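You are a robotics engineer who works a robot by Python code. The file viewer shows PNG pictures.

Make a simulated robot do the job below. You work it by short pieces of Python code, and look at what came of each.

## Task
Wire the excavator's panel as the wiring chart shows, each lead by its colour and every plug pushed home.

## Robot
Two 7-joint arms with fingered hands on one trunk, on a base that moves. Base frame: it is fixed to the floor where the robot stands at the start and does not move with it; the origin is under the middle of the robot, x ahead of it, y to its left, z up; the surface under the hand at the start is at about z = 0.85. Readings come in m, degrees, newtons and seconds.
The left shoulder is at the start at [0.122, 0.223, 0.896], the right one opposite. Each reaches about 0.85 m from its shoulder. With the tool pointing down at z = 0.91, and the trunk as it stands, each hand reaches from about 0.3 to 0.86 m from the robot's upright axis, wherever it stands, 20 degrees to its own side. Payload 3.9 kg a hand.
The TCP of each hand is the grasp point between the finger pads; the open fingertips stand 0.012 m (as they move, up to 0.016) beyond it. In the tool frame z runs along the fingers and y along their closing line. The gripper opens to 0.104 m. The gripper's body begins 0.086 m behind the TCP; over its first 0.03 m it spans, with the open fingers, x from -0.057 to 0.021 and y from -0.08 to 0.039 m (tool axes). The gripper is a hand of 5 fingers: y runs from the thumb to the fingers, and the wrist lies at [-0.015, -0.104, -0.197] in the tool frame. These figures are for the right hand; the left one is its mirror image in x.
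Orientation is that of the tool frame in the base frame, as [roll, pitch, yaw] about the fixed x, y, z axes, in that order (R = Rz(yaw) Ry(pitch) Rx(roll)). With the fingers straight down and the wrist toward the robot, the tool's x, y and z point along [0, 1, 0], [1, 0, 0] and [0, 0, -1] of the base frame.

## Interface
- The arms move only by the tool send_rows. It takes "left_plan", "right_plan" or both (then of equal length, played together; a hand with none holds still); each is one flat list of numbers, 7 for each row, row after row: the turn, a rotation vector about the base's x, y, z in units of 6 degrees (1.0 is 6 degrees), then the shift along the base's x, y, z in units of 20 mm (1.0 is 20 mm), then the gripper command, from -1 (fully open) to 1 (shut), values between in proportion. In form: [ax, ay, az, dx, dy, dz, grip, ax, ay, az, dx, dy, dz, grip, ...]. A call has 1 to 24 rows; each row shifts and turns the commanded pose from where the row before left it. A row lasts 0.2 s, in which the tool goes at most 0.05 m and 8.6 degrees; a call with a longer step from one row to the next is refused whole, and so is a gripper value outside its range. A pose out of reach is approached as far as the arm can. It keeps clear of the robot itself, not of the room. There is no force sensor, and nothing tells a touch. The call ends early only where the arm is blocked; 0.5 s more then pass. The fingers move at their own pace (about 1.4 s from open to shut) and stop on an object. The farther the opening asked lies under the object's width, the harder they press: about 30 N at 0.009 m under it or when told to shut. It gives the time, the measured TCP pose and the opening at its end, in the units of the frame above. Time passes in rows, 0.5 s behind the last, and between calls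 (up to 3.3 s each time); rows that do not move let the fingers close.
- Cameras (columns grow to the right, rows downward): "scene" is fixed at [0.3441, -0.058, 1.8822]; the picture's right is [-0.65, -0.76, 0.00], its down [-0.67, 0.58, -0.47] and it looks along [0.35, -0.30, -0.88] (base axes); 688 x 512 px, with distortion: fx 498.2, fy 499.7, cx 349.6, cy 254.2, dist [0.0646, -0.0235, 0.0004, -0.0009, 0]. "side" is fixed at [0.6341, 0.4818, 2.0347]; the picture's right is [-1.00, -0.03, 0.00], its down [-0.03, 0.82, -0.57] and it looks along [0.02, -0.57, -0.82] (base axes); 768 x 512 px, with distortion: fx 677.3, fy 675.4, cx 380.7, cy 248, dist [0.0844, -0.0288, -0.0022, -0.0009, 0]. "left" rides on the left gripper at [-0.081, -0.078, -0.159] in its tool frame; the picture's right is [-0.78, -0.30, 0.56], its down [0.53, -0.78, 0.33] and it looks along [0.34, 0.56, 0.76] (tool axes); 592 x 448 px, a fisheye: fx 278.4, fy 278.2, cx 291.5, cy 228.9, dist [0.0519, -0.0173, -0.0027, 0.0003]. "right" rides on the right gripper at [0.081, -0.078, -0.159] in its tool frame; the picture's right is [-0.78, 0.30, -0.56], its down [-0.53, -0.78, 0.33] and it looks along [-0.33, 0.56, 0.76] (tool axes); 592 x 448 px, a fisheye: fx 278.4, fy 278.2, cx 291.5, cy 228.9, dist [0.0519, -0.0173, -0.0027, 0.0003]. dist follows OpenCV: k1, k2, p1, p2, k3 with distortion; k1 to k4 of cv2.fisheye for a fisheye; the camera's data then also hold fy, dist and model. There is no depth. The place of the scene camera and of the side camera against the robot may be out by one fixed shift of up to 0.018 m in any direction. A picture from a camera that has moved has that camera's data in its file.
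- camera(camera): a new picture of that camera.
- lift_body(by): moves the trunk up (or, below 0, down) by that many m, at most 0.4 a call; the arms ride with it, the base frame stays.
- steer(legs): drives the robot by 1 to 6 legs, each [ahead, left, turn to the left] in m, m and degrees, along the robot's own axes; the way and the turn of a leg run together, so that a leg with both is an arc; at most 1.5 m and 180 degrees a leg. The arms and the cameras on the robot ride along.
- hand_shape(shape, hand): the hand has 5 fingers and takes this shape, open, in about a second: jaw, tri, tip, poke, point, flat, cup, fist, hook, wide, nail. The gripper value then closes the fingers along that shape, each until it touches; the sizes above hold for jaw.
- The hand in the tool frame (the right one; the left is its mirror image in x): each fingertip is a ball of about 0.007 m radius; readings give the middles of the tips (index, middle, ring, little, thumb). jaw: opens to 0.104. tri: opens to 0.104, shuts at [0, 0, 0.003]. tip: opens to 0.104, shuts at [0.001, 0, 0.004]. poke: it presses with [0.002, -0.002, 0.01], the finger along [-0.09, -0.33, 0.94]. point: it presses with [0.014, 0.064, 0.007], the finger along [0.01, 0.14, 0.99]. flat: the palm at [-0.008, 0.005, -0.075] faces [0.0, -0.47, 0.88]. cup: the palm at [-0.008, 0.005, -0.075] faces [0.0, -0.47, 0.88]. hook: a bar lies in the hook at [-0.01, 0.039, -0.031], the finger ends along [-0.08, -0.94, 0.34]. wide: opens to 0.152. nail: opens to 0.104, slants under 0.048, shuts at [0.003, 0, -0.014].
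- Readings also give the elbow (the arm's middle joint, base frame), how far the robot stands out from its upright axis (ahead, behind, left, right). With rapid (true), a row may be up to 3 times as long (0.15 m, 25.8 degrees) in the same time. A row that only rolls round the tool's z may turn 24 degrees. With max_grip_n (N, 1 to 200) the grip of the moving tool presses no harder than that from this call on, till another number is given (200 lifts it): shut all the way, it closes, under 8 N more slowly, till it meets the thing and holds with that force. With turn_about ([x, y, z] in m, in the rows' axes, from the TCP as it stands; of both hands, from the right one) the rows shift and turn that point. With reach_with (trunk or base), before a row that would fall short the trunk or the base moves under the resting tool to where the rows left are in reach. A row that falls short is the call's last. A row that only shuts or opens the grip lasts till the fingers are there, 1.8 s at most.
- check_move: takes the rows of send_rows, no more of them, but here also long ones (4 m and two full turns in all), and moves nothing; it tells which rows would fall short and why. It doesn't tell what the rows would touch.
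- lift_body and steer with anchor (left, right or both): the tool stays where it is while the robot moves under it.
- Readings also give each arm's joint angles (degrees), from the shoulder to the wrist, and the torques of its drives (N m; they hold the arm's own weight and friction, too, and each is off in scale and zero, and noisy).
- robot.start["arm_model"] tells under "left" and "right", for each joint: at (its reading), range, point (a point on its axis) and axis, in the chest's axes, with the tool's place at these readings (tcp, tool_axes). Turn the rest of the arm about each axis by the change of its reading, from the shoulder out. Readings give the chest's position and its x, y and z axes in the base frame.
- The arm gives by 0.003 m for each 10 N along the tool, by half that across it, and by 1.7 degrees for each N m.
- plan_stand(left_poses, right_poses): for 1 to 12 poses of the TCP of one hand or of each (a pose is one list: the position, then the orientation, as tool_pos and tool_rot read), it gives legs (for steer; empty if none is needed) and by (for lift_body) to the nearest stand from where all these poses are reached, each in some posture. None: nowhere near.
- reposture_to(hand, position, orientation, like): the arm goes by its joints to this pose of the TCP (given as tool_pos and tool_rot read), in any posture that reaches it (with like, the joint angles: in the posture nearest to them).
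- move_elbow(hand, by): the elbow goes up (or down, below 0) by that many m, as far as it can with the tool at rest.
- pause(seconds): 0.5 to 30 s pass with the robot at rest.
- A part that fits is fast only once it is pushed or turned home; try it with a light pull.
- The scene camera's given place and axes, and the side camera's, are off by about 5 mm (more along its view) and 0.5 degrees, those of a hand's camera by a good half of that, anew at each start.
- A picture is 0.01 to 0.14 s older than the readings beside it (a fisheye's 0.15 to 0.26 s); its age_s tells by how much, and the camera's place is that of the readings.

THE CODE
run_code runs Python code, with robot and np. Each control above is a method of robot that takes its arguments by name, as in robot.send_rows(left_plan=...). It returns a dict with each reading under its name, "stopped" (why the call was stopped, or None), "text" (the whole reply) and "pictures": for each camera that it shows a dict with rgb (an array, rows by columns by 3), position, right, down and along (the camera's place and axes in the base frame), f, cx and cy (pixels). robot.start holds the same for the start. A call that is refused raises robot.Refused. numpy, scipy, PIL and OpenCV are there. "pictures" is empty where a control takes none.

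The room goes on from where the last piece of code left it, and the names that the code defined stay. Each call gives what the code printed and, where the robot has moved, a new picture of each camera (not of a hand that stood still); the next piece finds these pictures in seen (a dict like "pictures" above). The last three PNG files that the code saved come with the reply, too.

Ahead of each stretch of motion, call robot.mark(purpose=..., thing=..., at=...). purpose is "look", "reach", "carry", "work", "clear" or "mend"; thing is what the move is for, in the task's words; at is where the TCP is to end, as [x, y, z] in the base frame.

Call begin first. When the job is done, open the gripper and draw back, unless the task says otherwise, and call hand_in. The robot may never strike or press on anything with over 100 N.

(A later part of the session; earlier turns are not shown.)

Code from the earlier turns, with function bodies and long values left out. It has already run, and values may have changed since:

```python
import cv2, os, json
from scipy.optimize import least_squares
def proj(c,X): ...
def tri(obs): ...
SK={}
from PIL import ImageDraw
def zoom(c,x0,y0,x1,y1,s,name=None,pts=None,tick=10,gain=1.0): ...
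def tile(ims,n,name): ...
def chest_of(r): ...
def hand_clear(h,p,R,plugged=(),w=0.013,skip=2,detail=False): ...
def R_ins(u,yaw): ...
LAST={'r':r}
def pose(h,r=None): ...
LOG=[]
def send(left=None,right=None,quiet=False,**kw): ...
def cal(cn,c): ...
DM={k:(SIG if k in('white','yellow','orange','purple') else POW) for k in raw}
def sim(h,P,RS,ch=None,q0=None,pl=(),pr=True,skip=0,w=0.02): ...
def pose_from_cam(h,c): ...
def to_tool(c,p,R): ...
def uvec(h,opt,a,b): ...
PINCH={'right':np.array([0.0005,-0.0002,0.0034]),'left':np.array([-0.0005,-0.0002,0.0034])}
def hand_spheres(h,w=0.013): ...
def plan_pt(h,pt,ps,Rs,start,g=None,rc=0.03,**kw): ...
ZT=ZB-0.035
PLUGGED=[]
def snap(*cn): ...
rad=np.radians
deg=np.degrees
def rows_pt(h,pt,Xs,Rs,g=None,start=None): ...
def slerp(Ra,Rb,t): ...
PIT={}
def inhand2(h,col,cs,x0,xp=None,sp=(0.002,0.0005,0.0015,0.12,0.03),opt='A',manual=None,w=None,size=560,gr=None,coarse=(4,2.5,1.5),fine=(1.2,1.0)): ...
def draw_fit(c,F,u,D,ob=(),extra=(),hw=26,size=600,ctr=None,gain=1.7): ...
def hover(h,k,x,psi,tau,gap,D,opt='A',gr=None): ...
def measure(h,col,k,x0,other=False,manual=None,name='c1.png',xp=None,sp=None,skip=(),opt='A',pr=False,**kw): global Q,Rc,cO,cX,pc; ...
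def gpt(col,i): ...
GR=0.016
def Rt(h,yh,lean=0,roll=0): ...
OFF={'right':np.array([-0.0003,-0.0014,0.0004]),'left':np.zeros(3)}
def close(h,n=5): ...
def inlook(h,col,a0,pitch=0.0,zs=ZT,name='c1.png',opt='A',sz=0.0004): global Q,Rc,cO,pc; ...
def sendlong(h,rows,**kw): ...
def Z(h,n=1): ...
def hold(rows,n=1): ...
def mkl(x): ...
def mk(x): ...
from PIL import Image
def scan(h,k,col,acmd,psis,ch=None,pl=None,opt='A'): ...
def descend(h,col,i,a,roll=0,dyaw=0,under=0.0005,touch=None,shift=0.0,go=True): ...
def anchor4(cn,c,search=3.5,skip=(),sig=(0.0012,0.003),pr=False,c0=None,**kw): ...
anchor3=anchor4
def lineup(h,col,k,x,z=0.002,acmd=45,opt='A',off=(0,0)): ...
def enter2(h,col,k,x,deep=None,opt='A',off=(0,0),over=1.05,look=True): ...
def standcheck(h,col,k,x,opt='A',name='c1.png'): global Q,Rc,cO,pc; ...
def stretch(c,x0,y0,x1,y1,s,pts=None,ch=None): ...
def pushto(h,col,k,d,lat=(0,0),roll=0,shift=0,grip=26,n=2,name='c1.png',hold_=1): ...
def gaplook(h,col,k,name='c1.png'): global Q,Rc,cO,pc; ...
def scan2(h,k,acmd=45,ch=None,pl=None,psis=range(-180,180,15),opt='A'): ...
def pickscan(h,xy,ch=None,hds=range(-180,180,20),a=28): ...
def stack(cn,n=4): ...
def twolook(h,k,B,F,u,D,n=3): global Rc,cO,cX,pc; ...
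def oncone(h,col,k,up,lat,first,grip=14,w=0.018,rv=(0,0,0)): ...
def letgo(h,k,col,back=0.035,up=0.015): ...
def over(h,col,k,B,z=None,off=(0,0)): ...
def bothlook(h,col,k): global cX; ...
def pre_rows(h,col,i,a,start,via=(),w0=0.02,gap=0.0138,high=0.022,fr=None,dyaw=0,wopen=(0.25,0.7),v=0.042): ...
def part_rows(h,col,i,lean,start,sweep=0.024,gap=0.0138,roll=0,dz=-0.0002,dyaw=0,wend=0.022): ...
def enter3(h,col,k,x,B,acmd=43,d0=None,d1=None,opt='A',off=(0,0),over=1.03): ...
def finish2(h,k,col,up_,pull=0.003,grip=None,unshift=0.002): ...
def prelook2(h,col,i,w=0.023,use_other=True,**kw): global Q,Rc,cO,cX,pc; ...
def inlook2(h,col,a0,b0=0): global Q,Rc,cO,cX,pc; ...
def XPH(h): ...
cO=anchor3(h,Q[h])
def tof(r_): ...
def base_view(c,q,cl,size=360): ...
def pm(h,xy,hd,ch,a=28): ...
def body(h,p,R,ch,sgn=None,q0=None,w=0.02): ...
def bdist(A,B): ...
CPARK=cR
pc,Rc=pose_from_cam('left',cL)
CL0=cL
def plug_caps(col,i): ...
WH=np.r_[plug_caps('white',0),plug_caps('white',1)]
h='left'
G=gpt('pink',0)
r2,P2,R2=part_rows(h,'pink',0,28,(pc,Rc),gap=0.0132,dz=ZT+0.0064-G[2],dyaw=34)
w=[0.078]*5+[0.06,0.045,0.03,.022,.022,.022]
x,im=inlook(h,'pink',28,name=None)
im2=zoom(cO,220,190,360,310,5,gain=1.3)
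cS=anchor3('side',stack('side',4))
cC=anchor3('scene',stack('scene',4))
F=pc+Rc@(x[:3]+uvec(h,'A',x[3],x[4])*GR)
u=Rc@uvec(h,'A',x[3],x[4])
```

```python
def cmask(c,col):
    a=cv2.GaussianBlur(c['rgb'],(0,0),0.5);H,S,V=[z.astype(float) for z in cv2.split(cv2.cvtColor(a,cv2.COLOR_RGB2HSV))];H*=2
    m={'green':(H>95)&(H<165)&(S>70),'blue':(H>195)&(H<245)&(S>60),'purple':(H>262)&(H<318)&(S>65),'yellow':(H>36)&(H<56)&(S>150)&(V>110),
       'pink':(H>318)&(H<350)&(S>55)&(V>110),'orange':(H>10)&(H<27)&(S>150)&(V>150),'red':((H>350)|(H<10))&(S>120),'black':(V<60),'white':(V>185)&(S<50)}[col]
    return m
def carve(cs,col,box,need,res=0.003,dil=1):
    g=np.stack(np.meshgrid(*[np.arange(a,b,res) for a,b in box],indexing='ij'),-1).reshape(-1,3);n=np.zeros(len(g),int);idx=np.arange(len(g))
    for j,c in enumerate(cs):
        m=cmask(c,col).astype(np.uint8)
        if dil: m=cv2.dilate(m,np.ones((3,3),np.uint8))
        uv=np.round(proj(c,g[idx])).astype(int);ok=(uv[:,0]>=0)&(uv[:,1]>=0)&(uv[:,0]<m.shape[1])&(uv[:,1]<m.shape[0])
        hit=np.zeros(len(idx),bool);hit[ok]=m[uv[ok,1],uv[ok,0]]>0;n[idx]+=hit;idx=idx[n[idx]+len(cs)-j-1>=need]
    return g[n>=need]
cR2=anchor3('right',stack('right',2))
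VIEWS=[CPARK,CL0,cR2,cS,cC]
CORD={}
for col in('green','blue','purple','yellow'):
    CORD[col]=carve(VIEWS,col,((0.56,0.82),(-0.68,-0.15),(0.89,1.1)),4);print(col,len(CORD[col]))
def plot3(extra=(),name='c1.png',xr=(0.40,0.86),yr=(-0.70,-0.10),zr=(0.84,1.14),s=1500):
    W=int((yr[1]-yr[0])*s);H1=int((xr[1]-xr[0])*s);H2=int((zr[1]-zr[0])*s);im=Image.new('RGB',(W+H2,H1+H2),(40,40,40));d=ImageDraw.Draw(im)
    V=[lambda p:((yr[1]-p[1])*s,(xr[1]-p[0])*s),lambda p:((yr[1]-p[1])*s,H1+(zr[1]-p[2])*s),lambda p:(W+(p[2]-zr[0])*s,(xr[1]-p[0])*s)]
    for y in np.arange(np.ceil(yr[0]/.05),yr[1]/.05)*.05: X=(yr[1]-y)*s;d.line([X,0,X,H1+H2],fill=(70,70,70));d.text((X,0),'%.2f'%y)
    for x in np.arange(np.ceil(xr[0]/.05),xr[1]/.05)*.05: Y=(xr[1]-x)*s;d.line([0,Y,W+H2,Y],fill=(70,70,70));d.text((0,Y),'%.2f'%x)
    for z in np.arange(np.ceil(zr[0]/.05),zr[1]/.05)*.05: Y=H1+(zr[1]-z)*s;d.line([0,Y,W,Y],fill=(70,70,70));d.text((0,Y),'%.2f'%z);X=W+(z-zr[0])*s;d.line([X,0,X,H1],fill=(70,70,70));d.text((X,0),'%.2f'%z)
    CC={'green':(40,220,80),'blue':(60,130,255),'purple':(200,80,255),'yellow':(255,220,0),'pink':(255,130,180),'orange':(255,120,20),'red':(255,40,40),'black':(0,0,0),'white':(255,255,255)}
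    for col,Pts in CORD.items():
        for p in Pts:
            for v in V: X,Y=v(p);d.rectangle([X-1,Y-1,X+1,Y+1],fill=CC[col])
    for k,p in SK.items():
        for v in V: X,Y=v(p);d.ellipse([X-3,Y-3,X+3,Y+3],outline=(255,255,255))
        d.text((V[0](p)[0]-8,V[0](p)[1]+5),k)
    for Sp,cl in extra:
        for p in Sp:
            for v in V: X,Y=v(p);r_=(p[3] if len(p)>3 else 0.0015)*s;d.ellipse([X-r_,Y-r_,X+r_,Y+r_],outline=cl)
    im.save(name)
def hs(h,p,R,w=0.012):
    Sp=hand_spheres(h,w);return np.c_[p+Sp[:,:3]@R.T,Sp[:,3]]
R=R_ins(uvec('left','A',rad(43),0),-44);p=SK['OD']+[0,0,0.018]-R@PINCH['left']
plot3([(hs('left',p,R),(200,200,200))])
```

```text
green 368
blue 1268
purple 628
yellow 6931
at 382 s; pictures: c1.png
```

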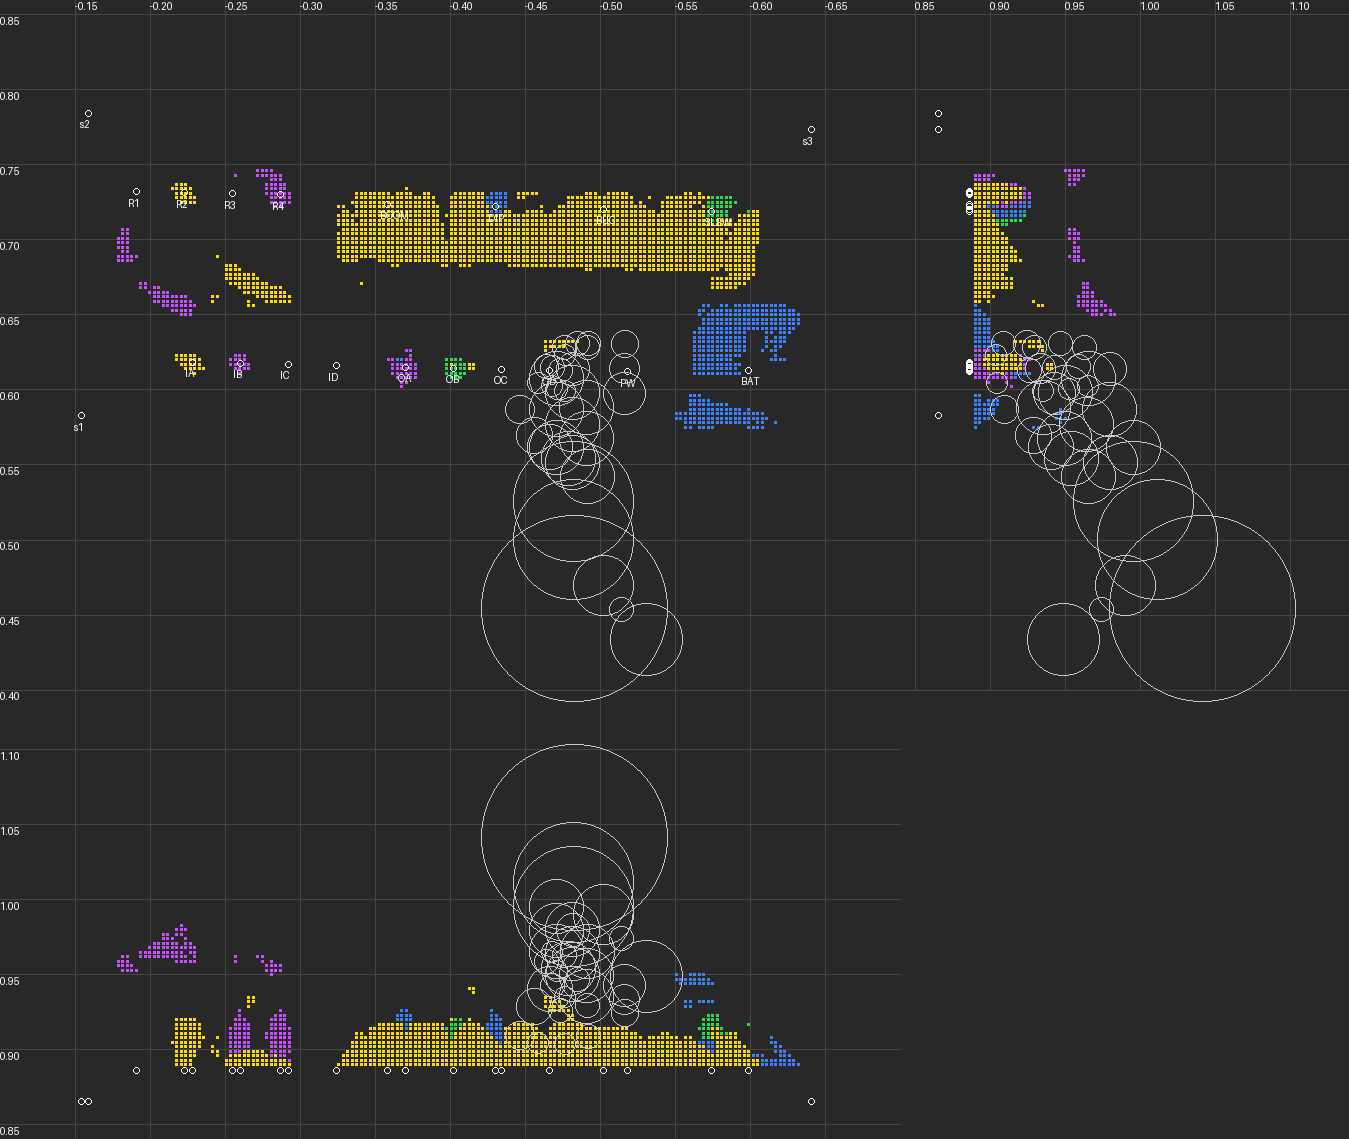

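```python
for k in('OD','OC','BUC','BOOM'): scan2('left',k,43,psis=range(-120,30,10))
for k in('OD','OC','BUC','BOOM'): scan2('right',k,43,psis=range(-60,120,10))
tile([zoom(CPARK,255,110,475,210,5,gain=1.3),zoom(cR2,150,25,330,110,6,gain=1.3)],1,'c1.png')
tile([zoom(cS,335,115,435,240,6,gain=1.3),zoom(CL0,380,40,490,165,6,gain=1.3)],2,'c2.png')
zoom(cC,335,185,480,310,7,gain=1.3).save('c3.png')
```

```text
left OD -120:m47-/h4 -110:m48-/h7 -100:m49-/h11 -90:m45-/h7 -80:m40-/h2 -70:m35-/h-7 -60:m30-/h-9 -50:m24-/h-2 -40:m17-/h-1
left OC -120:m46-/h-4 -110:m47-/h-9 -100:m48-/h-15 -90:m48-/h-11 -80:m45-/h-6 -70:m38-/h-0 -60:m33-/h5 -50:m28-/h10 -40:m23-/h12 -30:m18-/h12 -20:m7-/h12
left BUC -120:m46-/h9 -110:m45-/h9 -100:m43-/h12 -90:m39-/h12 -80:m34-/h12 -70:m28-/h7 -60:m18-/h6
left BOOM -120:m46-/h10 -110:m47-/h10 -100:m47-/h12 -90:m47-/h12 -80:m48-/h12 -70:m46-/h7 -60:m42-/h6 -50:m37-/h10 -40:m33-/h11 -30:m30-/h10 -20:m27-/h11
right OD -10:m8-/h9 0:m15-/h9 10:m20-/h10 20:m25-/h6 30:m28-/h6 40:m31-/h3 50:m32-/h3 60:m32-/h-3 70:m30-/h0 80:m25-/h7
right OC -10:m6-/h-7 0:m12-/h-7 10:m18-/h-7 20:m23-/h-4 30:m26-/h0 40:m29-/h3 50:m31-/h0 60:m31-/h-5 70:m30-/h-10 80:m27-/h-13 90:m20-/h-7
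right BUC 
right BOOM
at 382 s; pictures: c1.png, c2.png, c3.png
```

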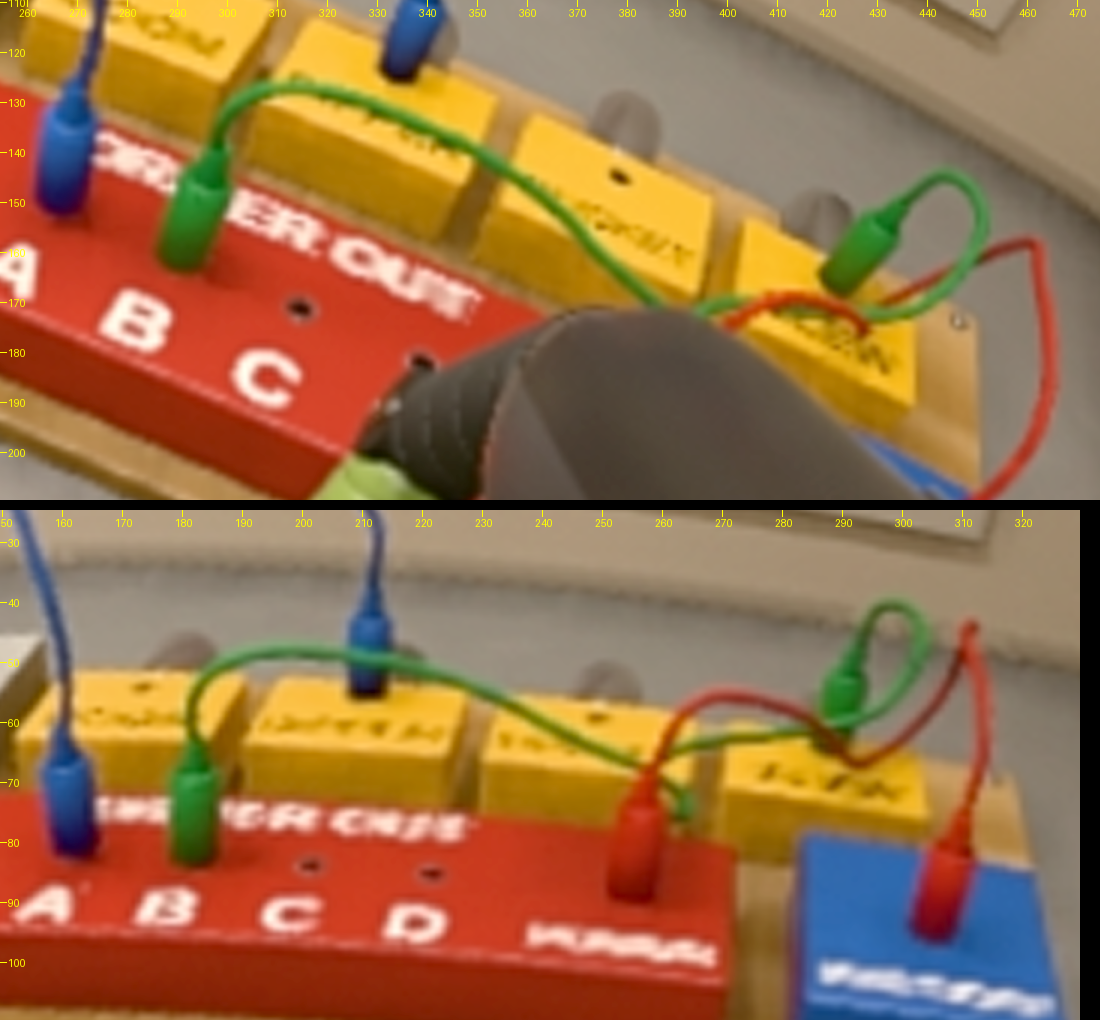

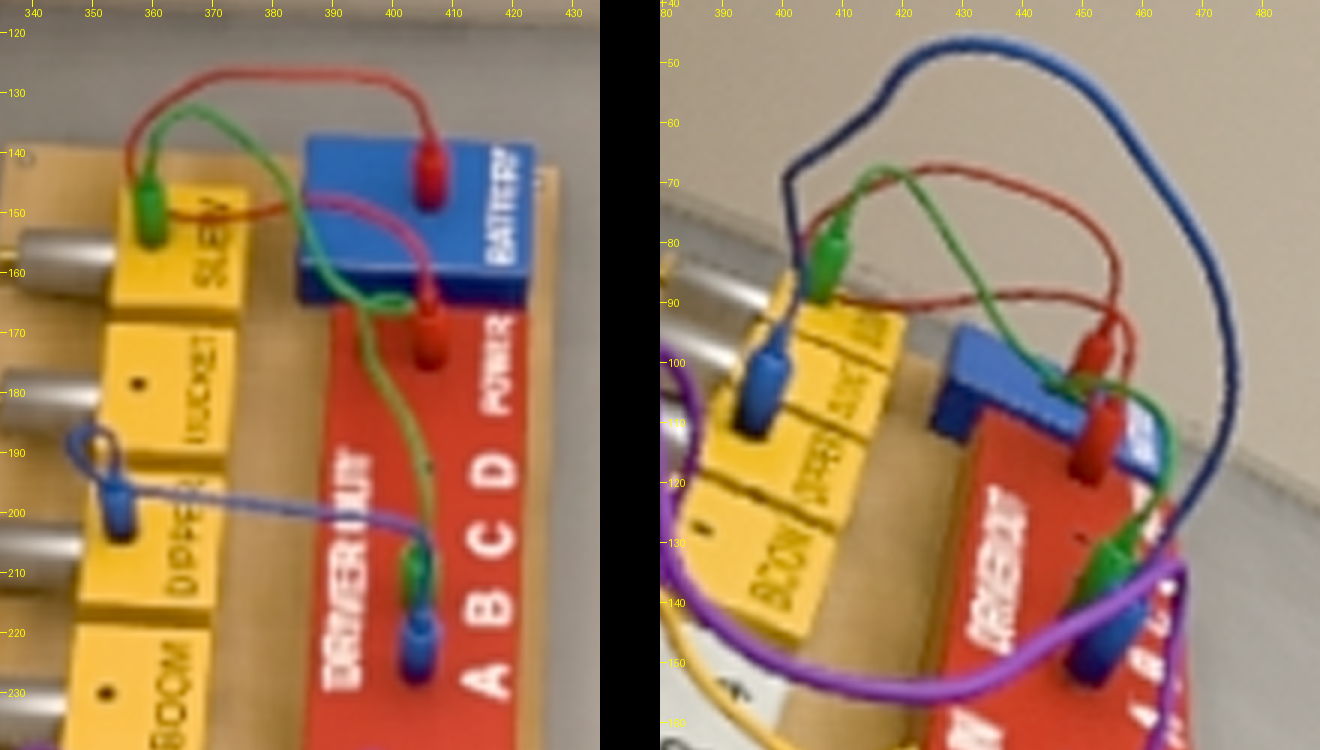

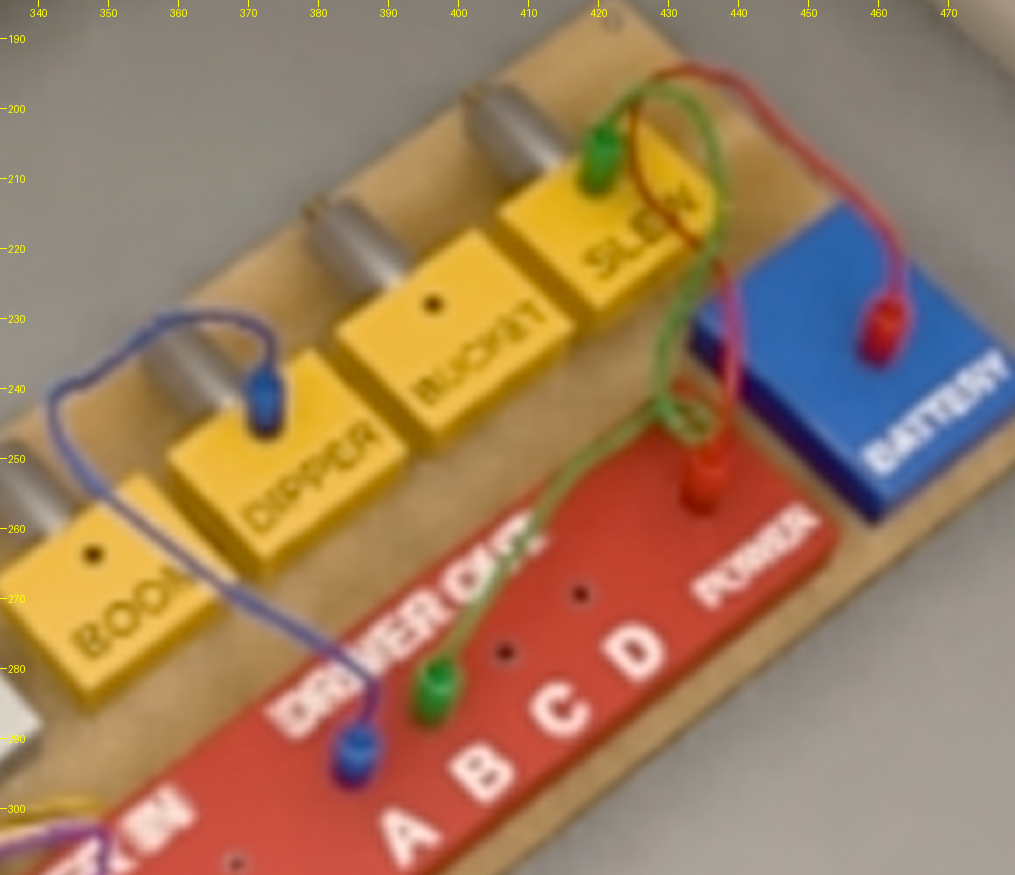

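```python
from scipy.interpolate import CubicSpline
def cordpts(C,n=80): return CubicSpline(np.linspace(0,1,len(C)),C)(np.linspace(0,1,n))
def seg_d(uv,pl):
    a=pl[:-1][None];b=pl[1:][None];p=uv[:,None];t=np.clip(((p-a)*(b-a)).sum(2)/(((b-a)**2).sum(2)+1e-12),0,1);return np.linalg.norm(a+(b-a)*t[...,None]-p,axis=2).min(1)
def fitcord(init,obs,fix=(0,),n=12):
    init=np.array(init,float);d=np.r_[0,np.cumsum(np.linalg.norm(np.diff(init,axis=0),axis=1))];C0=np.array([np.interp(np.linspace(0,d[-1],n),d,init[:,i]) for i in range(3)]).T
    def f(z):
        C=z.reshape(-1,3);Pn=cordpts(C);L=np.linalg.norm(np.diff(C,axis=0),axis=1)
        r=[seg_d(np.array(uv,float),proj(c,Pn))/0.7 for c,uv in obs]+[(np.diff(C,2,axis=0)/0.012).ravel(),(L-L.mean())/0.002,((C-C0)/0.05).ravel()]+[(C[j]-C0[j])/0.001 for j in fix]
        return np.concatenate(r)
    s=least_squares(f,C0.ravel(),x_scale=0.01,loss='soft_l1');C=s.x.reshape(-1,3);Pn=cordpts(C)
    print('len %.3f'%np.linalg.norm(np.diff(Pn,axis=0),axis=1).sum(),[round(float(seg_d(np.array(uv,float),proj(c,Pn)).mean()),1) for c,uv in obs]);return Pn
def zp(x0,y0,s,pts,dx=0,dy=0): return [((p[0]-dx+.5)/s-.5+x0,(p[1]-dy+.5)/s-.5+y0) for p in pts]
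top=lambda k:SK[k]+[0,0,0.035]
CORD={}
CORD['green']=fitcord([top('OB'),(0.612,-0.42,0.945),(0.62,-0.47,0.935),(0.63,-0.53,0.90)],[
 (CPARK,zp(255,110,5,[(220,125),(240,100),(290,88),(350,100),(450,135),(540,190),(600,250),(660,305)])),
 (cR2,zp(150,25,6,[(195,700),(230,665),(300,650),(400,662),(500,697),(580,740),(660,775)],dy=510)),
 (cS,zp(335,115,6,[(430,510),(427,460),(405,415),(372,360),(365,315)])),
 (cC,zp(335,185,7,[(455,640),(480,600),(525,540),(580,470),(650,420)]))],n=9)
CORD['blue']=fitcord([top('OA'),(0.61,-0.37,0.98),(0.66,-0.38,1.05),(0.72,-0.39,1.04),(0.745,-0.42,0.99),(0.73,-0.43,0.95),top('DIP')],[
 (CL0,zp(380,40,6,[(1170,540),(1215,465),(1232,370),(1210,255),(1150,160),(1080,80),(980,45),(915,62),(870,112),(790,175),(797,240),(798,290)],dx=660)),
 (cS,zp(335,115,6,[(422,590),(425,545),(400,520),(300,510),(200,497),(100,478),(72,448),(90,428),(113,450)])),
 (cC,zp(335,185,7,[(372,715),(372,685),(320,645),(230,590),(150,530),(90,480),(52,410),(100,368),(160,325),(210,315),(265,335),(270,360)])),
 (cR2,zp(150,25,6,[(65,700),(58,630),(40,570),(18,520),(373,570),(375,525)],dy=510))],fix=(0,-1),n=14)
print(np.round(CORD['green'][::8],3));print(np.round(CORD['blue'][::8],3))
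R=R_ins(uvec('left','A',rad(43),0),-85);p=SK['OD']+[0,0,0.018]-R@PINCH['left']
plot3([(hs('left',p,R),(200,200,200))])
```

```text
len 0.147 [0.3, 0.2, 0.3, 0.3]
len 0.383 [0.2, 0.3, 0.1, 0.3]
[[ 0.615 -0.403  0.921]
 [ 0.613 -0.406  0.936]
 [ 0.614 -0.417  0.945]
 [ 0.617 -0.43   0.946]
 [ 0.622 -0.444  0.943]
 [ 0.628 -0.458  0.94 ]
 [ 0.631 -0.471  0.935]
 [ 0.634 -0.484  0.927]
 [ 0.636 -0.497  0.92 ]
 [ 0.636 -0.511  0.915]]
[[ 0.615 -0.37   0.921]
 [ 0.612 -0.37   0.958]
 [ 0.626 -0.356  0.989]
 [ 0.662 -0.341  0.999]
 [ 0.641 -0.334  1.018]
 [ 0.682 -0.327  1.035]
 [ 0.713 -0.337  1.026]
 [ 0.723 -0.364  1.001]
 [ 0.734 -0.394  0.978]
 [ 0.73  -0.423  0.953]]
at 382 s; pictures: c1.png
```

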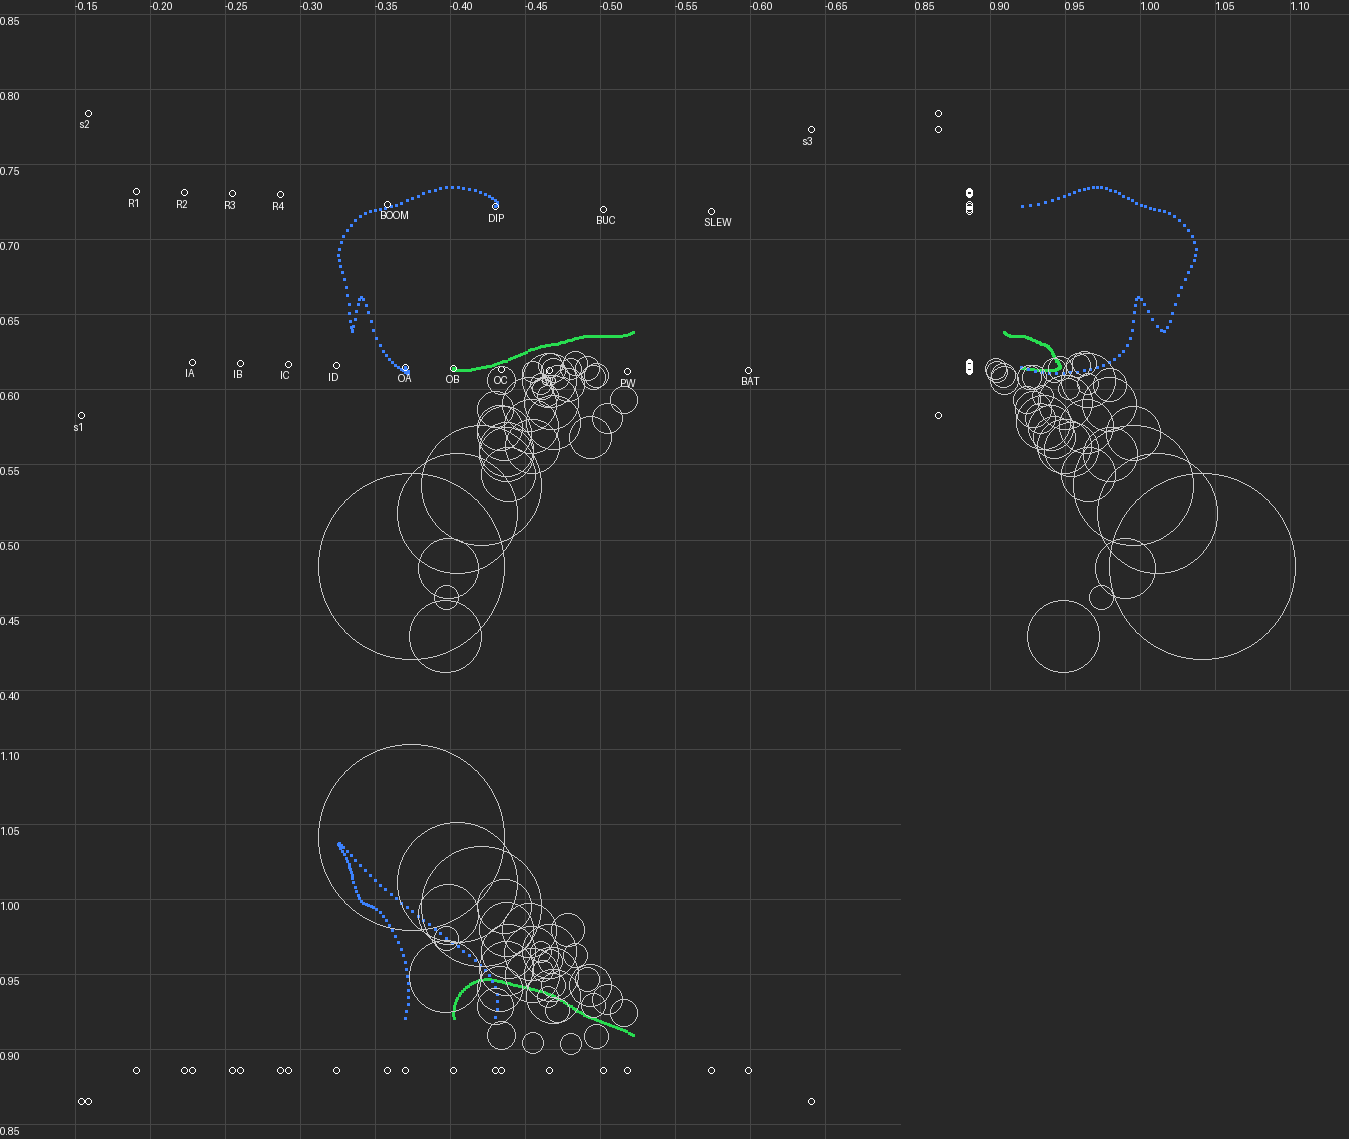

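```python
CORD['blue']=cordpts(np.array([top('OA'),(0.612,-0.37,0.958),(0.624,-0.355,0.992),(0.648,-0.336,1.02),(0.682,-0.327,1.035),(0.713,-0.337,1.026),(0.723,-0.364,1.001),(0.734,-0.394,0.978),(0.73,-0.423,0.953),top('DIP')]))
for xy in((0.52,-0.33),(0.50,-0.47),(0.50,-0.52),(0.50,-0.56),(0.47,-0.55)): pickscan('left',xy,hds=range(-260,-60,15))
def cclear(h,p,R,w=0.012):
    B=hs(h,p,R,w);return {c:round(1000*bdist(B,np.c_[Pn,np.full(len(Pn),0.0017)])) for c,Pn in CORD.items()}
for k in('OD','BUC'):
  for psi in(-80,-88,-95,-102):
    R=R_ins(uvec('left','A',rad(43),0),psi);p=SK[k]+[0,0,0.016]-R@PINCH['left'];print(k,psi,hand_clear('left',p,R,PLUGGED+(['OD'] if k=='BUC' else []),0.012,2,True),cclear('left',p,R))
```

```text
left (0.52, -0.33) -260:20+ -245:30+ -230:40+ -215:46+ -200:41+ -185:39- -170:41- -155:34- -140:34- -125:33- -110:32- -95:26- -80:16- -65:20+
left (0.5, -0.47) -200:31- -185:41- -170:47- -155:45- -140:43- -125:44- -110:40- -95:34- -80:27- -65:22+
left (0.5, -0.52) -185:28- -170:37- -155:41- -140:42- -125:40- -110:36- -95:31- -80:24- -65:16-
left (0.5, -0.56) -170:25- -155:32- -140:34- -125:33- -110:29- -95:23- -80:16- -65:5-
left (0.47, -0.55) -185:16- -170:30- -155:35- -140:35- -125:33- -110:29- -95:23- -80:16- -65:7-
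OD -80 {'blocks': (12.2, 6), 'plugs': (1.6, 3)} {'green': 7, 'blue': 53}
OD -88 {'blocks': (12.2, 6), 'plugs': (7.0, 2)} {'green': 8, 'blue': 48}
OD -95 {'blocks': (12.2, 6), 'plugs': (8.8, 2)} {'green': 8, 'blue': 42}
OD -102 {'blocks': (12.2, 6), 'plugs': (11.2, 7)} {'green': 8, 'blue': 32}
BUC -80 {'blocks': (12.2, 6), 'plugs': (12.1, 3)} {'green': 14, 'blue': 28}
BUC -88 {'blocks': (12.2, 6), 'plugs': (18.0, 3)} {'green': 14, 'blue': 11}
BUC -95 {'blocks': (12.2, 6), 'plugs': (22.4, 7)} {'green': 17, 'blue': -4}
BUC -102 {'blocks': (12.2, 6), 'plugs': (18.0, 7)} {'green': 22, 'blue': -17}
at 382 s; pictures: none, as the robot has not moved
```

```python
XH=x.copy();pn=PINCH[h];T=pc+Rc@pn
r1,P1,R1=rows_pt(h,pn,[T+[0,0,z] for z in(0.005,0.013,0.025)],[Rc]*3,start=(pc,Rc),g=1)
Rtop=Rt(h,-96,-18)
r2,P2,R2=plan_pt(h,pn,[(0.75,-0.056,0.95),(0.805,-0.078,1.09),(0.83,-0.088,1.18),(0.83,-0.09,1.25)],[slerp(Rc,Rtop,f) for f in(0.15,0.65,0.95,1)],(P1[-1],Rc),g=1,v=0.028,e0=1.0,e1=2,rc=0.04)
q=sim(h,list(P1)+list(P2),list(R1)+list(R2),pl=PLUGGED,w=0.012)
rows=np.r_[r1,r2];print(robot.check_move(left_plan=[float(v) for v in rows.ravel()])['text'][:200])
```

```text
left 19 rows; joint margin [29 29 28 29 31 31 32 33 33 34 34 34 33 31 30 27 23 21 20] 
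 arm [ 60  64  70  77  96 110 116 117 119 121 122 125 128 131 135 136 136 136 137] 
 hand [ 6 14 26 30 33 34 38 40 43 46 49 52 57 62 65 64 64 64 65] 
 q end [ 76.  66. -32.  72.  87. -95. -54.]
every row is in reach
left fingertips at the last pose, as now bent (base frame): [[0.827, -0.101, 1.246], [0.83, -0.087, 1.284], [0.843, -0.085, 1.296], [0.852, -0.085, 1.306], [0.83, -0.076, 1.248]]
at 382 s; pictures: scene, side
```

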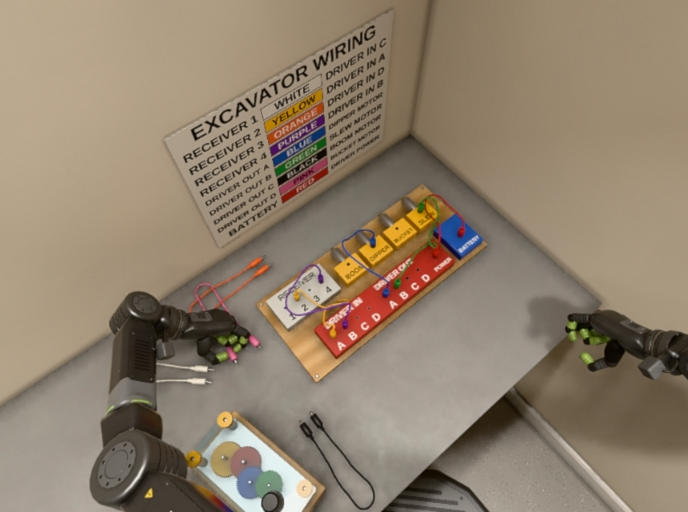

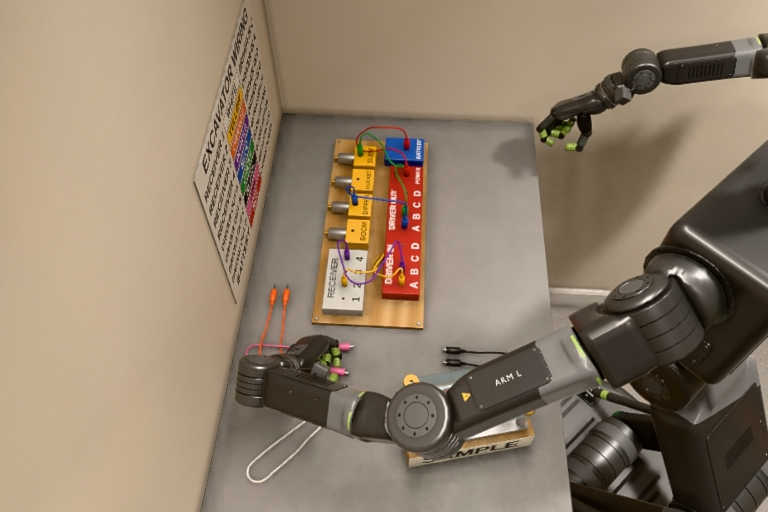

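```python
robot.mark(purpose='carry',thing='pink plug to driver out D',at=list(map(float,P2[-1])))
send(left=r1,quiet=True);r=send(left=r2,max_grip_n=9)
cS=cal('side',stack('side',2));cC=cal('scene',stack('scene',2))
tile([zoom(cS,180,240,400,440,3,gain=1.2),zoom(cC,90,190,310,390,3,gain=1.2)],2,'c1.png')
```

```text
t 387.4 stopped: None chest [0.1123, -0.0791, 1.2558] base [0.1312, -0.1003, -45.7]
left [0.8358, -0.0915, 1.2332] [179.9, -17.9, -6.0] open 0.0082 
   q [76.4, 68.0, -33.4, 73.4, 89.2, -93.5, -52.9] elbow [0.6047, 0.1606, 1.239] 
   tips [-0.0033, 0.0099, -0.0119] [-0.0025, -0.0143, -0.0152] tau [10.79, 4.26, 5.36, 2.95, 0.51, 0.73, 0.12]
at 388 s; pictures: scene, left, side, c1.png
```

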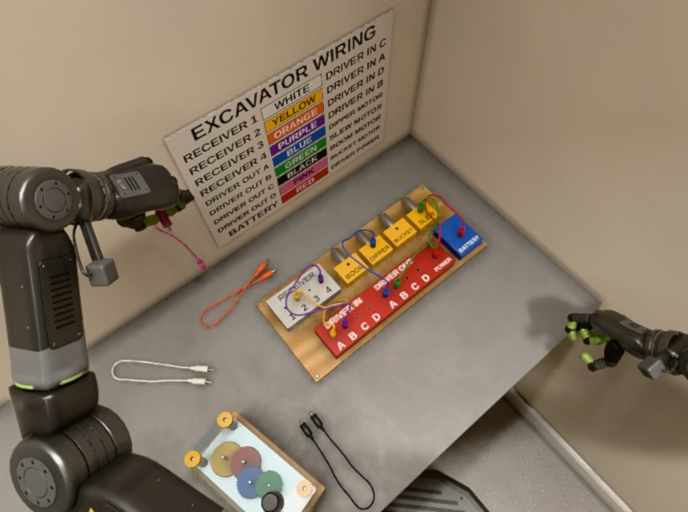

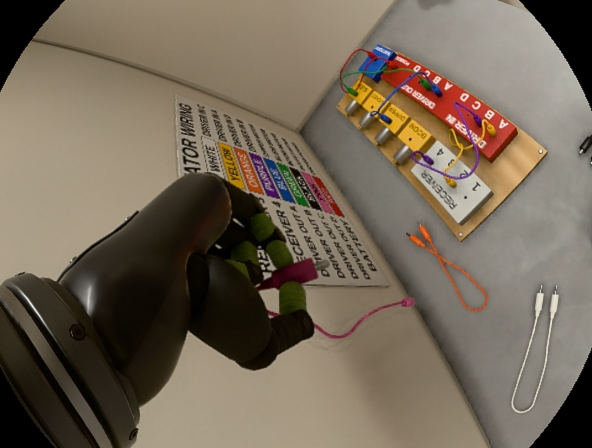

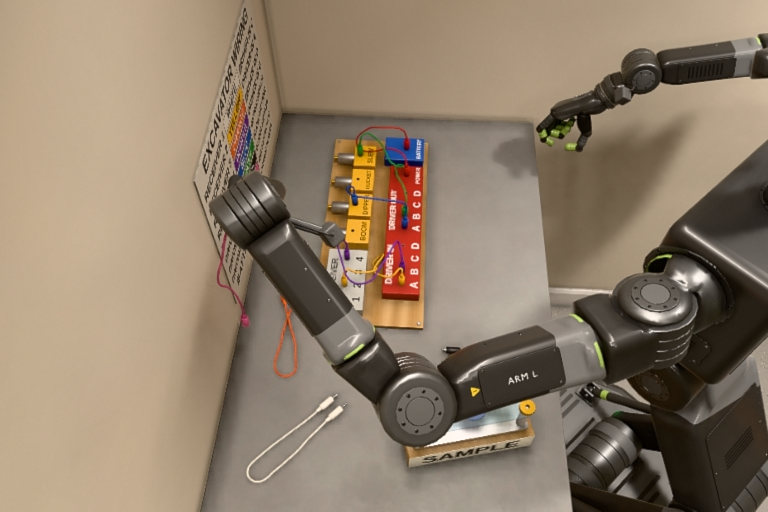

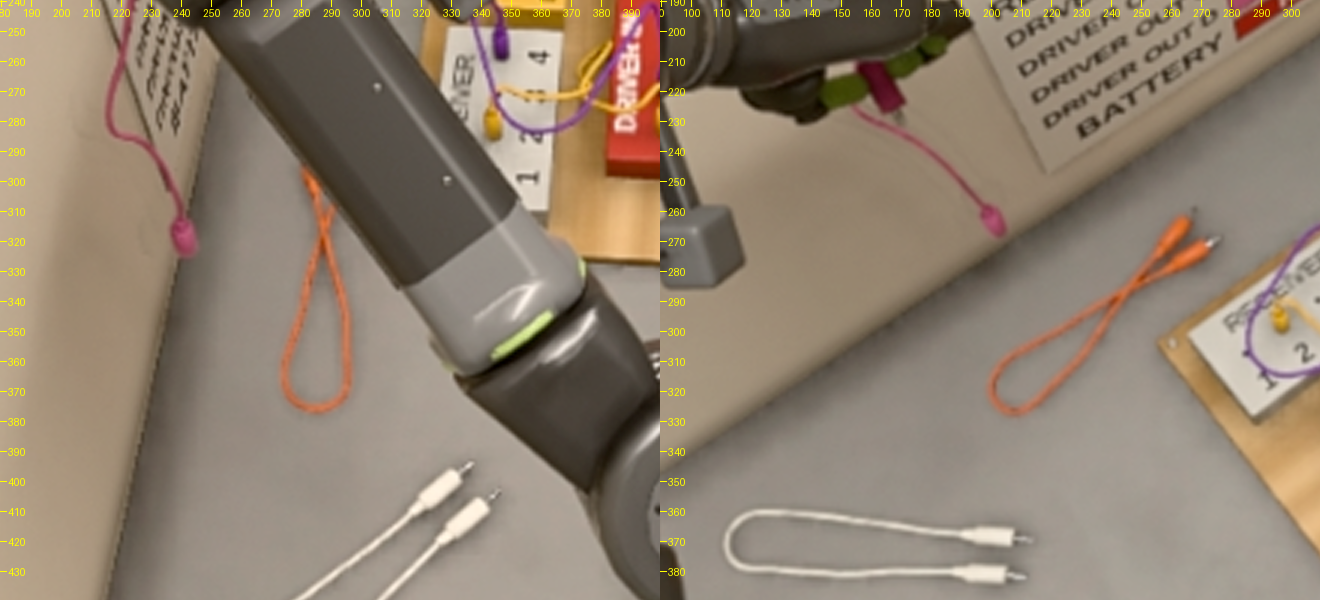

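```python
Q=snap(h);cO=cal(h,Q[h]);pc,Rc=pose(h);cT=to_tool(cO,*pose_from_cam(h,cO))
Xh,e=tri([(cS,(241,319)),(cC,(201,263)),(cO,(408,302))])[:2];print('hanging plug',Xh,e,Xh-(pc+Rc@pn))
x,F,u,OB=inhand2(h,'pink',[cT],XH,np.r_[-0.0026,-0.0026,-0.0128,XH[3:]],(0.001,0.0006,0.001,0.1,0.06))
draw_fit(cT,F,u,DM['pink'],OB[0],hw=28,ctr=F-u*0.005,gain=2.5,size=520).save('c1.png')
def carry2(h,col,k,x,psi,via,fr,tau,gap=0.008,v=0.035,w=7.5,start=None,above=(0,0,0.04),e0=1.5):
    pn=PINCH[h];ph,Rh=hover(h,k,x,psi,tau,gap,DM[col]);Hh=ph+Rh@pn;st=start or(pc,Rc)
    rows,P,RS=plan_pt(h,pn,[np.array(a,float) for a in via]+[Hh+above,Hh],[slerp(st[1],Rh,f) for f in list(fr)+[1,1]],st,g=1,v=v,w=w,e0=e0,e1=3,rc=0.05)
    sim(h,P,RS,pl=PLUGGED,w=0.012);print('cords',[min(cclear(h,p,R).values()) for p,R in zip(P,RS)]);return rows,P,RS
rows,P,RS=carry2(h,'pink','OD',x,-95,[(0.69,-0.13,1.36),(0.53,-0.28,1.36),(0.465,-0.50,1.21),(0.50,-0.48,1.09)],[0.25,0.6,0.9,1],43-deg(x[3]),above=(-0.018,0.004,0.04))
```

```text
hanging plug [ 0.9107 -0.1104  0.9305] [array([1.2, 1.2]), array([-0.2, -0.1]), array([-1.8, -0.2])] [ 0.0813 -0.0212 -0.3154]
pinch [ -4.55  -2.67 -12.64] a,b [27.4  3.9] tip [-27.58  -0.89  -0.7 ] [37] rms 0.70
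left 31 rows; joint margin [21 20 19 15 12 10 12 11 12 11 12 14 13 14 15 16 18 19 21 24 25 27 29 32 36 41 45 47 47 47 46] 
 arm [145 168 189 190 192 196 199 199 203 204 208 212 212 211 209 208 207 206 205 203 197 188 177 167 159 152 138 124 113 107 105] 
 hand [ 74 101 129 156 183 212 240 266 293 319 345 369 378 350 322 294 266 238 211 191 187 193 198 173 141 108  78  47  22  10   8] 
 q end [ 68.  23. -92.  82.  16. -57.  18.]
cords [318, 321, 326, 335, 346, 352, 351, 345, 341, 340, 342, 341, 334, 322, 310, 300, 293, 288, 285, 273, 248, 218, 189, 159, 127, 93, 58, 24, -2, -1, 2]
at 390 s; pictures: c1.png
```

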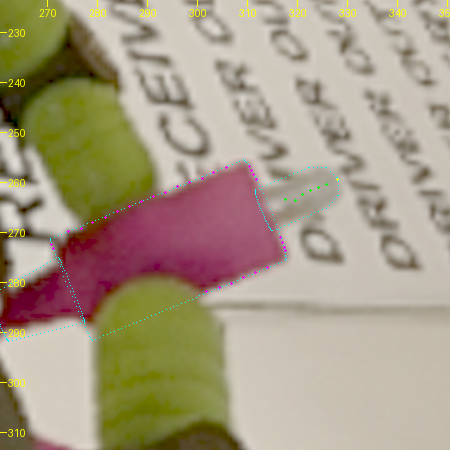

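```python
XH=x.copy()
RB=body('right',*pose('right'),chest_of(LAST['r']),q0=rad(LAST['r']['right_joint angles']))[0]
rows,P,RS=carry2(h,'pink','OD',x,-95,[(0.69,-0.13,1.36),(0.51,-0.29,1.36),(0.435,-0.54,1.22),(0.44,-0.535,1.14),(0.50,-0.465,1.07)],[0.45,0.8,0.95,1,1],43-deg(x[3]),above=(-0.025,0.006,0.04))
print('right arm',[round(1000*bdist(hs(h,p,R),RB)) for p,R in zip(P,RS)])
print(np.round([p+R@pn for p,R in zip(P,RS)],3)[14:])
```

```text
left 33 rows; joint margin [21 20 19 18 14 12 13 12 13 13 14 14 13 13 14 16 17 19 21 23 24 24 26 30 32 35 38 43 45 43 43 42 42] 
 arm [146 172 187 191 193 196 199 200 204 208 212 217 218 217 216 215 215 214 213 213 211 208 202 198 195 188 181 174 167 160 154 147 145] 
 hand [ 75 104 133 162 191 222 251 278 306 333 361 387 376 346 316 286 257 227 197 168 146 142 152 170 191 178 146 113  81  48  22  10   8] 
 q end [  77.   22. -105.   82.   19.  -55.   27.]
cords [318, 321, 326, 335, 346, 351, 350, 345, 341, 341, 345, 348, 347, 340, 330, 324, 320, 318, 318, 321, 315, 294, 262, 229, 197, 162, 129, 95, 60, 26, 0, 0, 2]
right arm [681, 658, 637, 617, 598, 573, 543, 511, 480, 449, 418, 388, 357, 329, 302, 278, 246, 212, 179, 146, 111, 81, 71, 84, 108, 134, 159, 181, 196, 200, 204, 206, 207]
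[[ 0.488 -0.364  1.318]
 [ 0.479 -0.394  1.302]
 [ 0.47  -0.423  1.285]
 [ 0.461 -0.453  1.269]
 [ 0.452 -0.483  1.252]
 [ 0.444 -0.512  1.235]
 [ 0.438 -0.533  1.208]
 [ 0.438 -0.537  1.173]
 [ 0.446 -0.527  1.141]
 [ 0.462 -0.51   1.115]
 [ 0.48  -0.489  1.093]
 [ 0.5   -0.473  1.07 ]
 [ 0.523 -0.465  1.044]
 [ 0.546 -0.464  1.018]
 [ 0.569 -0.463  0.992]
 [ 0.591 -0.464  0.965]
 [ 0.608 -0.465  0.941]
 [ 0.617 -0.467  0.927]
 [ 0.62  -0.468  0.922]]
at 390 s; pictures: none, as the robot has not moved
```

```python
ph,Rh=hover(h,'OD',x,-95,43-deg(x[3]),0.008,DM['pink'])
rows,P,RS=plan_pt(h,pn,[(0.69,-0.13,1.36),(0.52,-0.29,1.36),(0.44,-0.53,1.21)],[slerp(Rc,Rh,f) for f in(0.45,0.8,1)],(pc,Rc),g=1,v=0.038,e0=1.5,e1=4,rc=0.06);print(len(rows))
robot.mark(purpose='carry',thing='pink plug to driver out D',at=list(map(float,P[-1])))
r=sendlong(h,rows)
```

```text
22
t 395.7 stopped: None chest [0.1107, -0.0829, 1.2574] base [0.1312, -0.1003, -45.7]
left [0.4524, -0.5314, 1.2031] [-173.9, -46.5, -9.2] open 0.0077 
   q [100.2, 1.7, -83.5, 87.7, 46.2, -89.6, 16.9] elbow [0.5175, -0.1917, 1.3176] 
   tips [-0.003, 0.0108, -0.0127] [-0.0041, -0.0142, -0.0153] tau [16.23, 2.13, 6.7, -0.08, -0.91, 0.12, 0.18]
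at 396 s; pictures: scene, left, side
```

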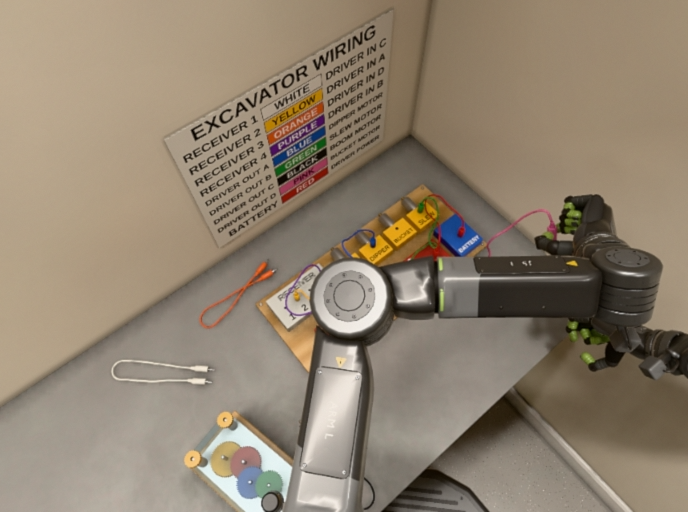

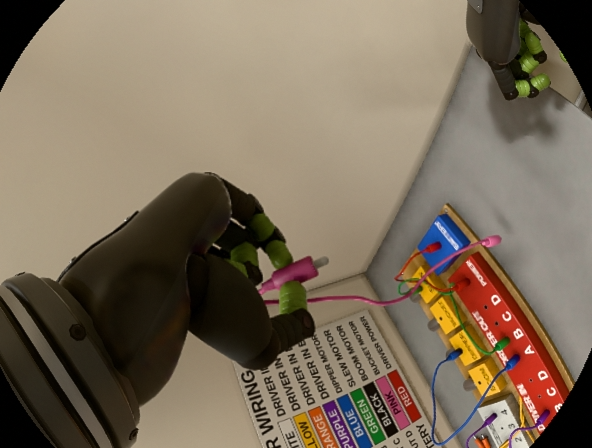

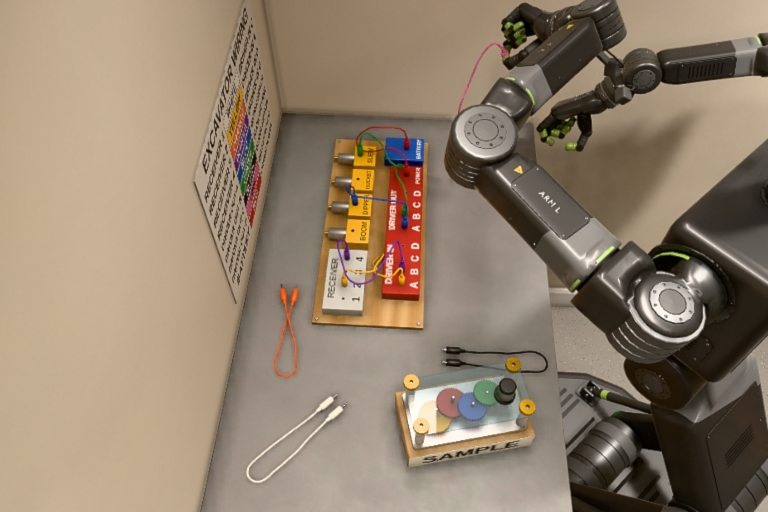

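```python
Q=snap('left','right');cO=anchor3(h,Q[h]);cX=anchor3('right',Q['right']);pc,Rc=pose_from_cam(h,cO);print(np.round(cO['nudge']*1000,1),len(cO['obs']))
tile([zoom(cO,255,200,525,340,3,gain=1.3),zoom(cX,150,0,420,200,3,gain=1.3)],2,'c1.png')
```

```text
(with 239 edges) [-2.6 -0.5 -0.4  0.2 -1.3 -2.1] 18
at 398 s; pictures: c1.png
```

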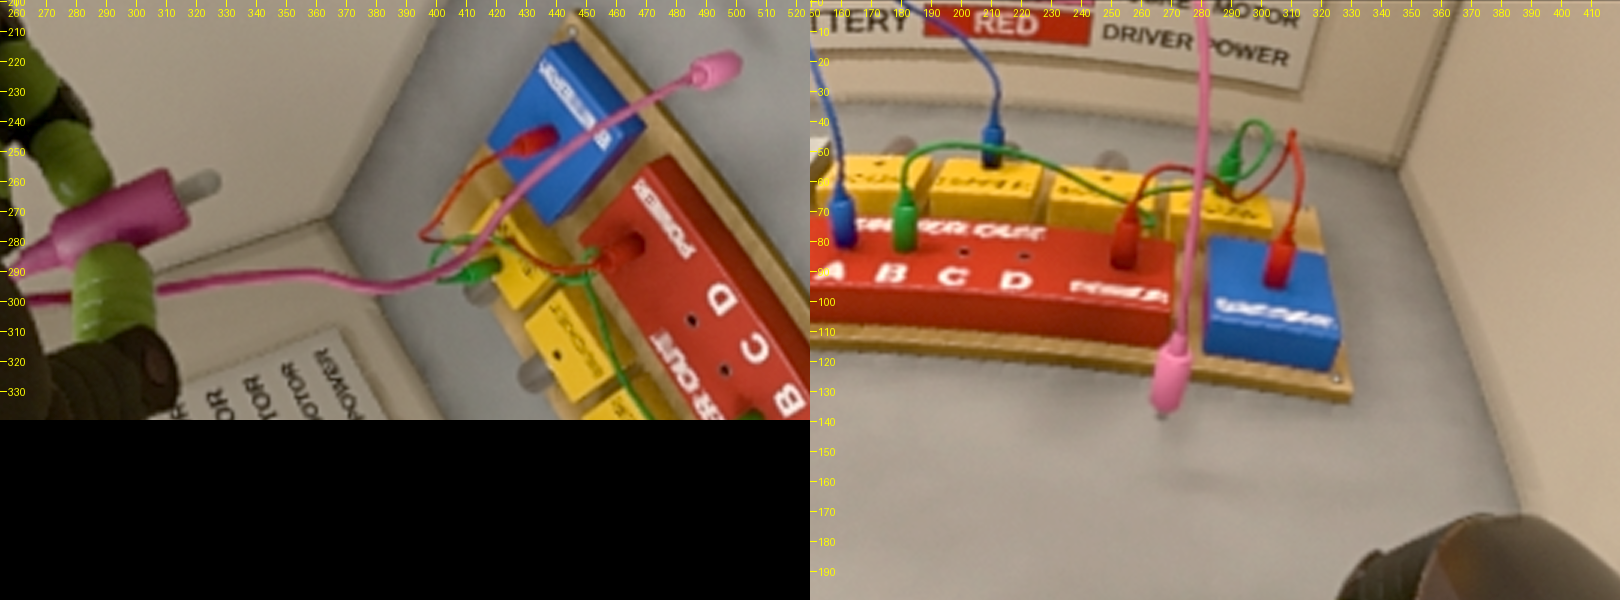

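```python
rows,P,RS=carry2(h,'pink','OD',x,-95,[(0.438,-0.525,1.155),(0.475,-0.46,1.085),(0.54,-0.452,1.015)],[1,1,1],43-deg(x[3]),above=(-0.025,0.006,0.04),v=0.03,gap=0.009)
robot.mark(purpose='carry',thing='pink plug to driver out D',at=list(map(float,P[-1])))
r=sendlong(h,hold(rows))
XPL=np.array([-0.0040,-0.0027,-0.0128])
x,F,u=measure(h,'pink','OD',x,xp=np.r_[XPL,x[3:]],sp=(0.001,0.0005,0.001,0.25,0.05))
```

```text
left 15 rows; joint margin [25 26 27 28 29 31 33 37 41 45 44 43 42 42 42] 
 arm [215 210 206 203 200 195 189 182 177 171 166 161 155 149 148] 
 hand [149 155 167 183 200 202 176 150 121  93  67  41  20  10   8] 
 q end [  77.   23. -105.   83.   19.  -55.   28.]
cords [309, 287, 262, 236, 209, 181, 154, 127, 101, 73, 45, 17, -3, -1, 2]
t 401.2 stopped: None chest [0.1117, -0.0825, 1.2565] base [0.1312, -0.1003, -45.7]
left [0.6347, -0.47, 0.9156] [-174.0, -47.2, -9.0] open 0.0078 
   q [75.2, 23.2, -102.5, 83.4, 18.1, -55.7, 26.2] elbow [0.5852, -0.0908, 1.1731] 
   tips [-0.003, 0.0108, -0.0127] [-0.0017, -0.0136, -0.015] tau [17.13, 0.38, 6.28, 1.68, -0.78, 0.0, 0.22]
10 marks; nudge [-3.8 -0.1  2.3 -1.3  1.5 -1.5] sd [0.4 0.4 0.4]
pinch [ -3.75  -2.65 -12.41] a,b [30.6  2.2] tip [-26.11  -1.67   0.83] [37] rms 0.69
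tip-socket mm [ 1.44  0.53 12.51] axis [-0.208  0.047 -0.977]
at 401 s; pictures: scene, left, side, c1.png
```

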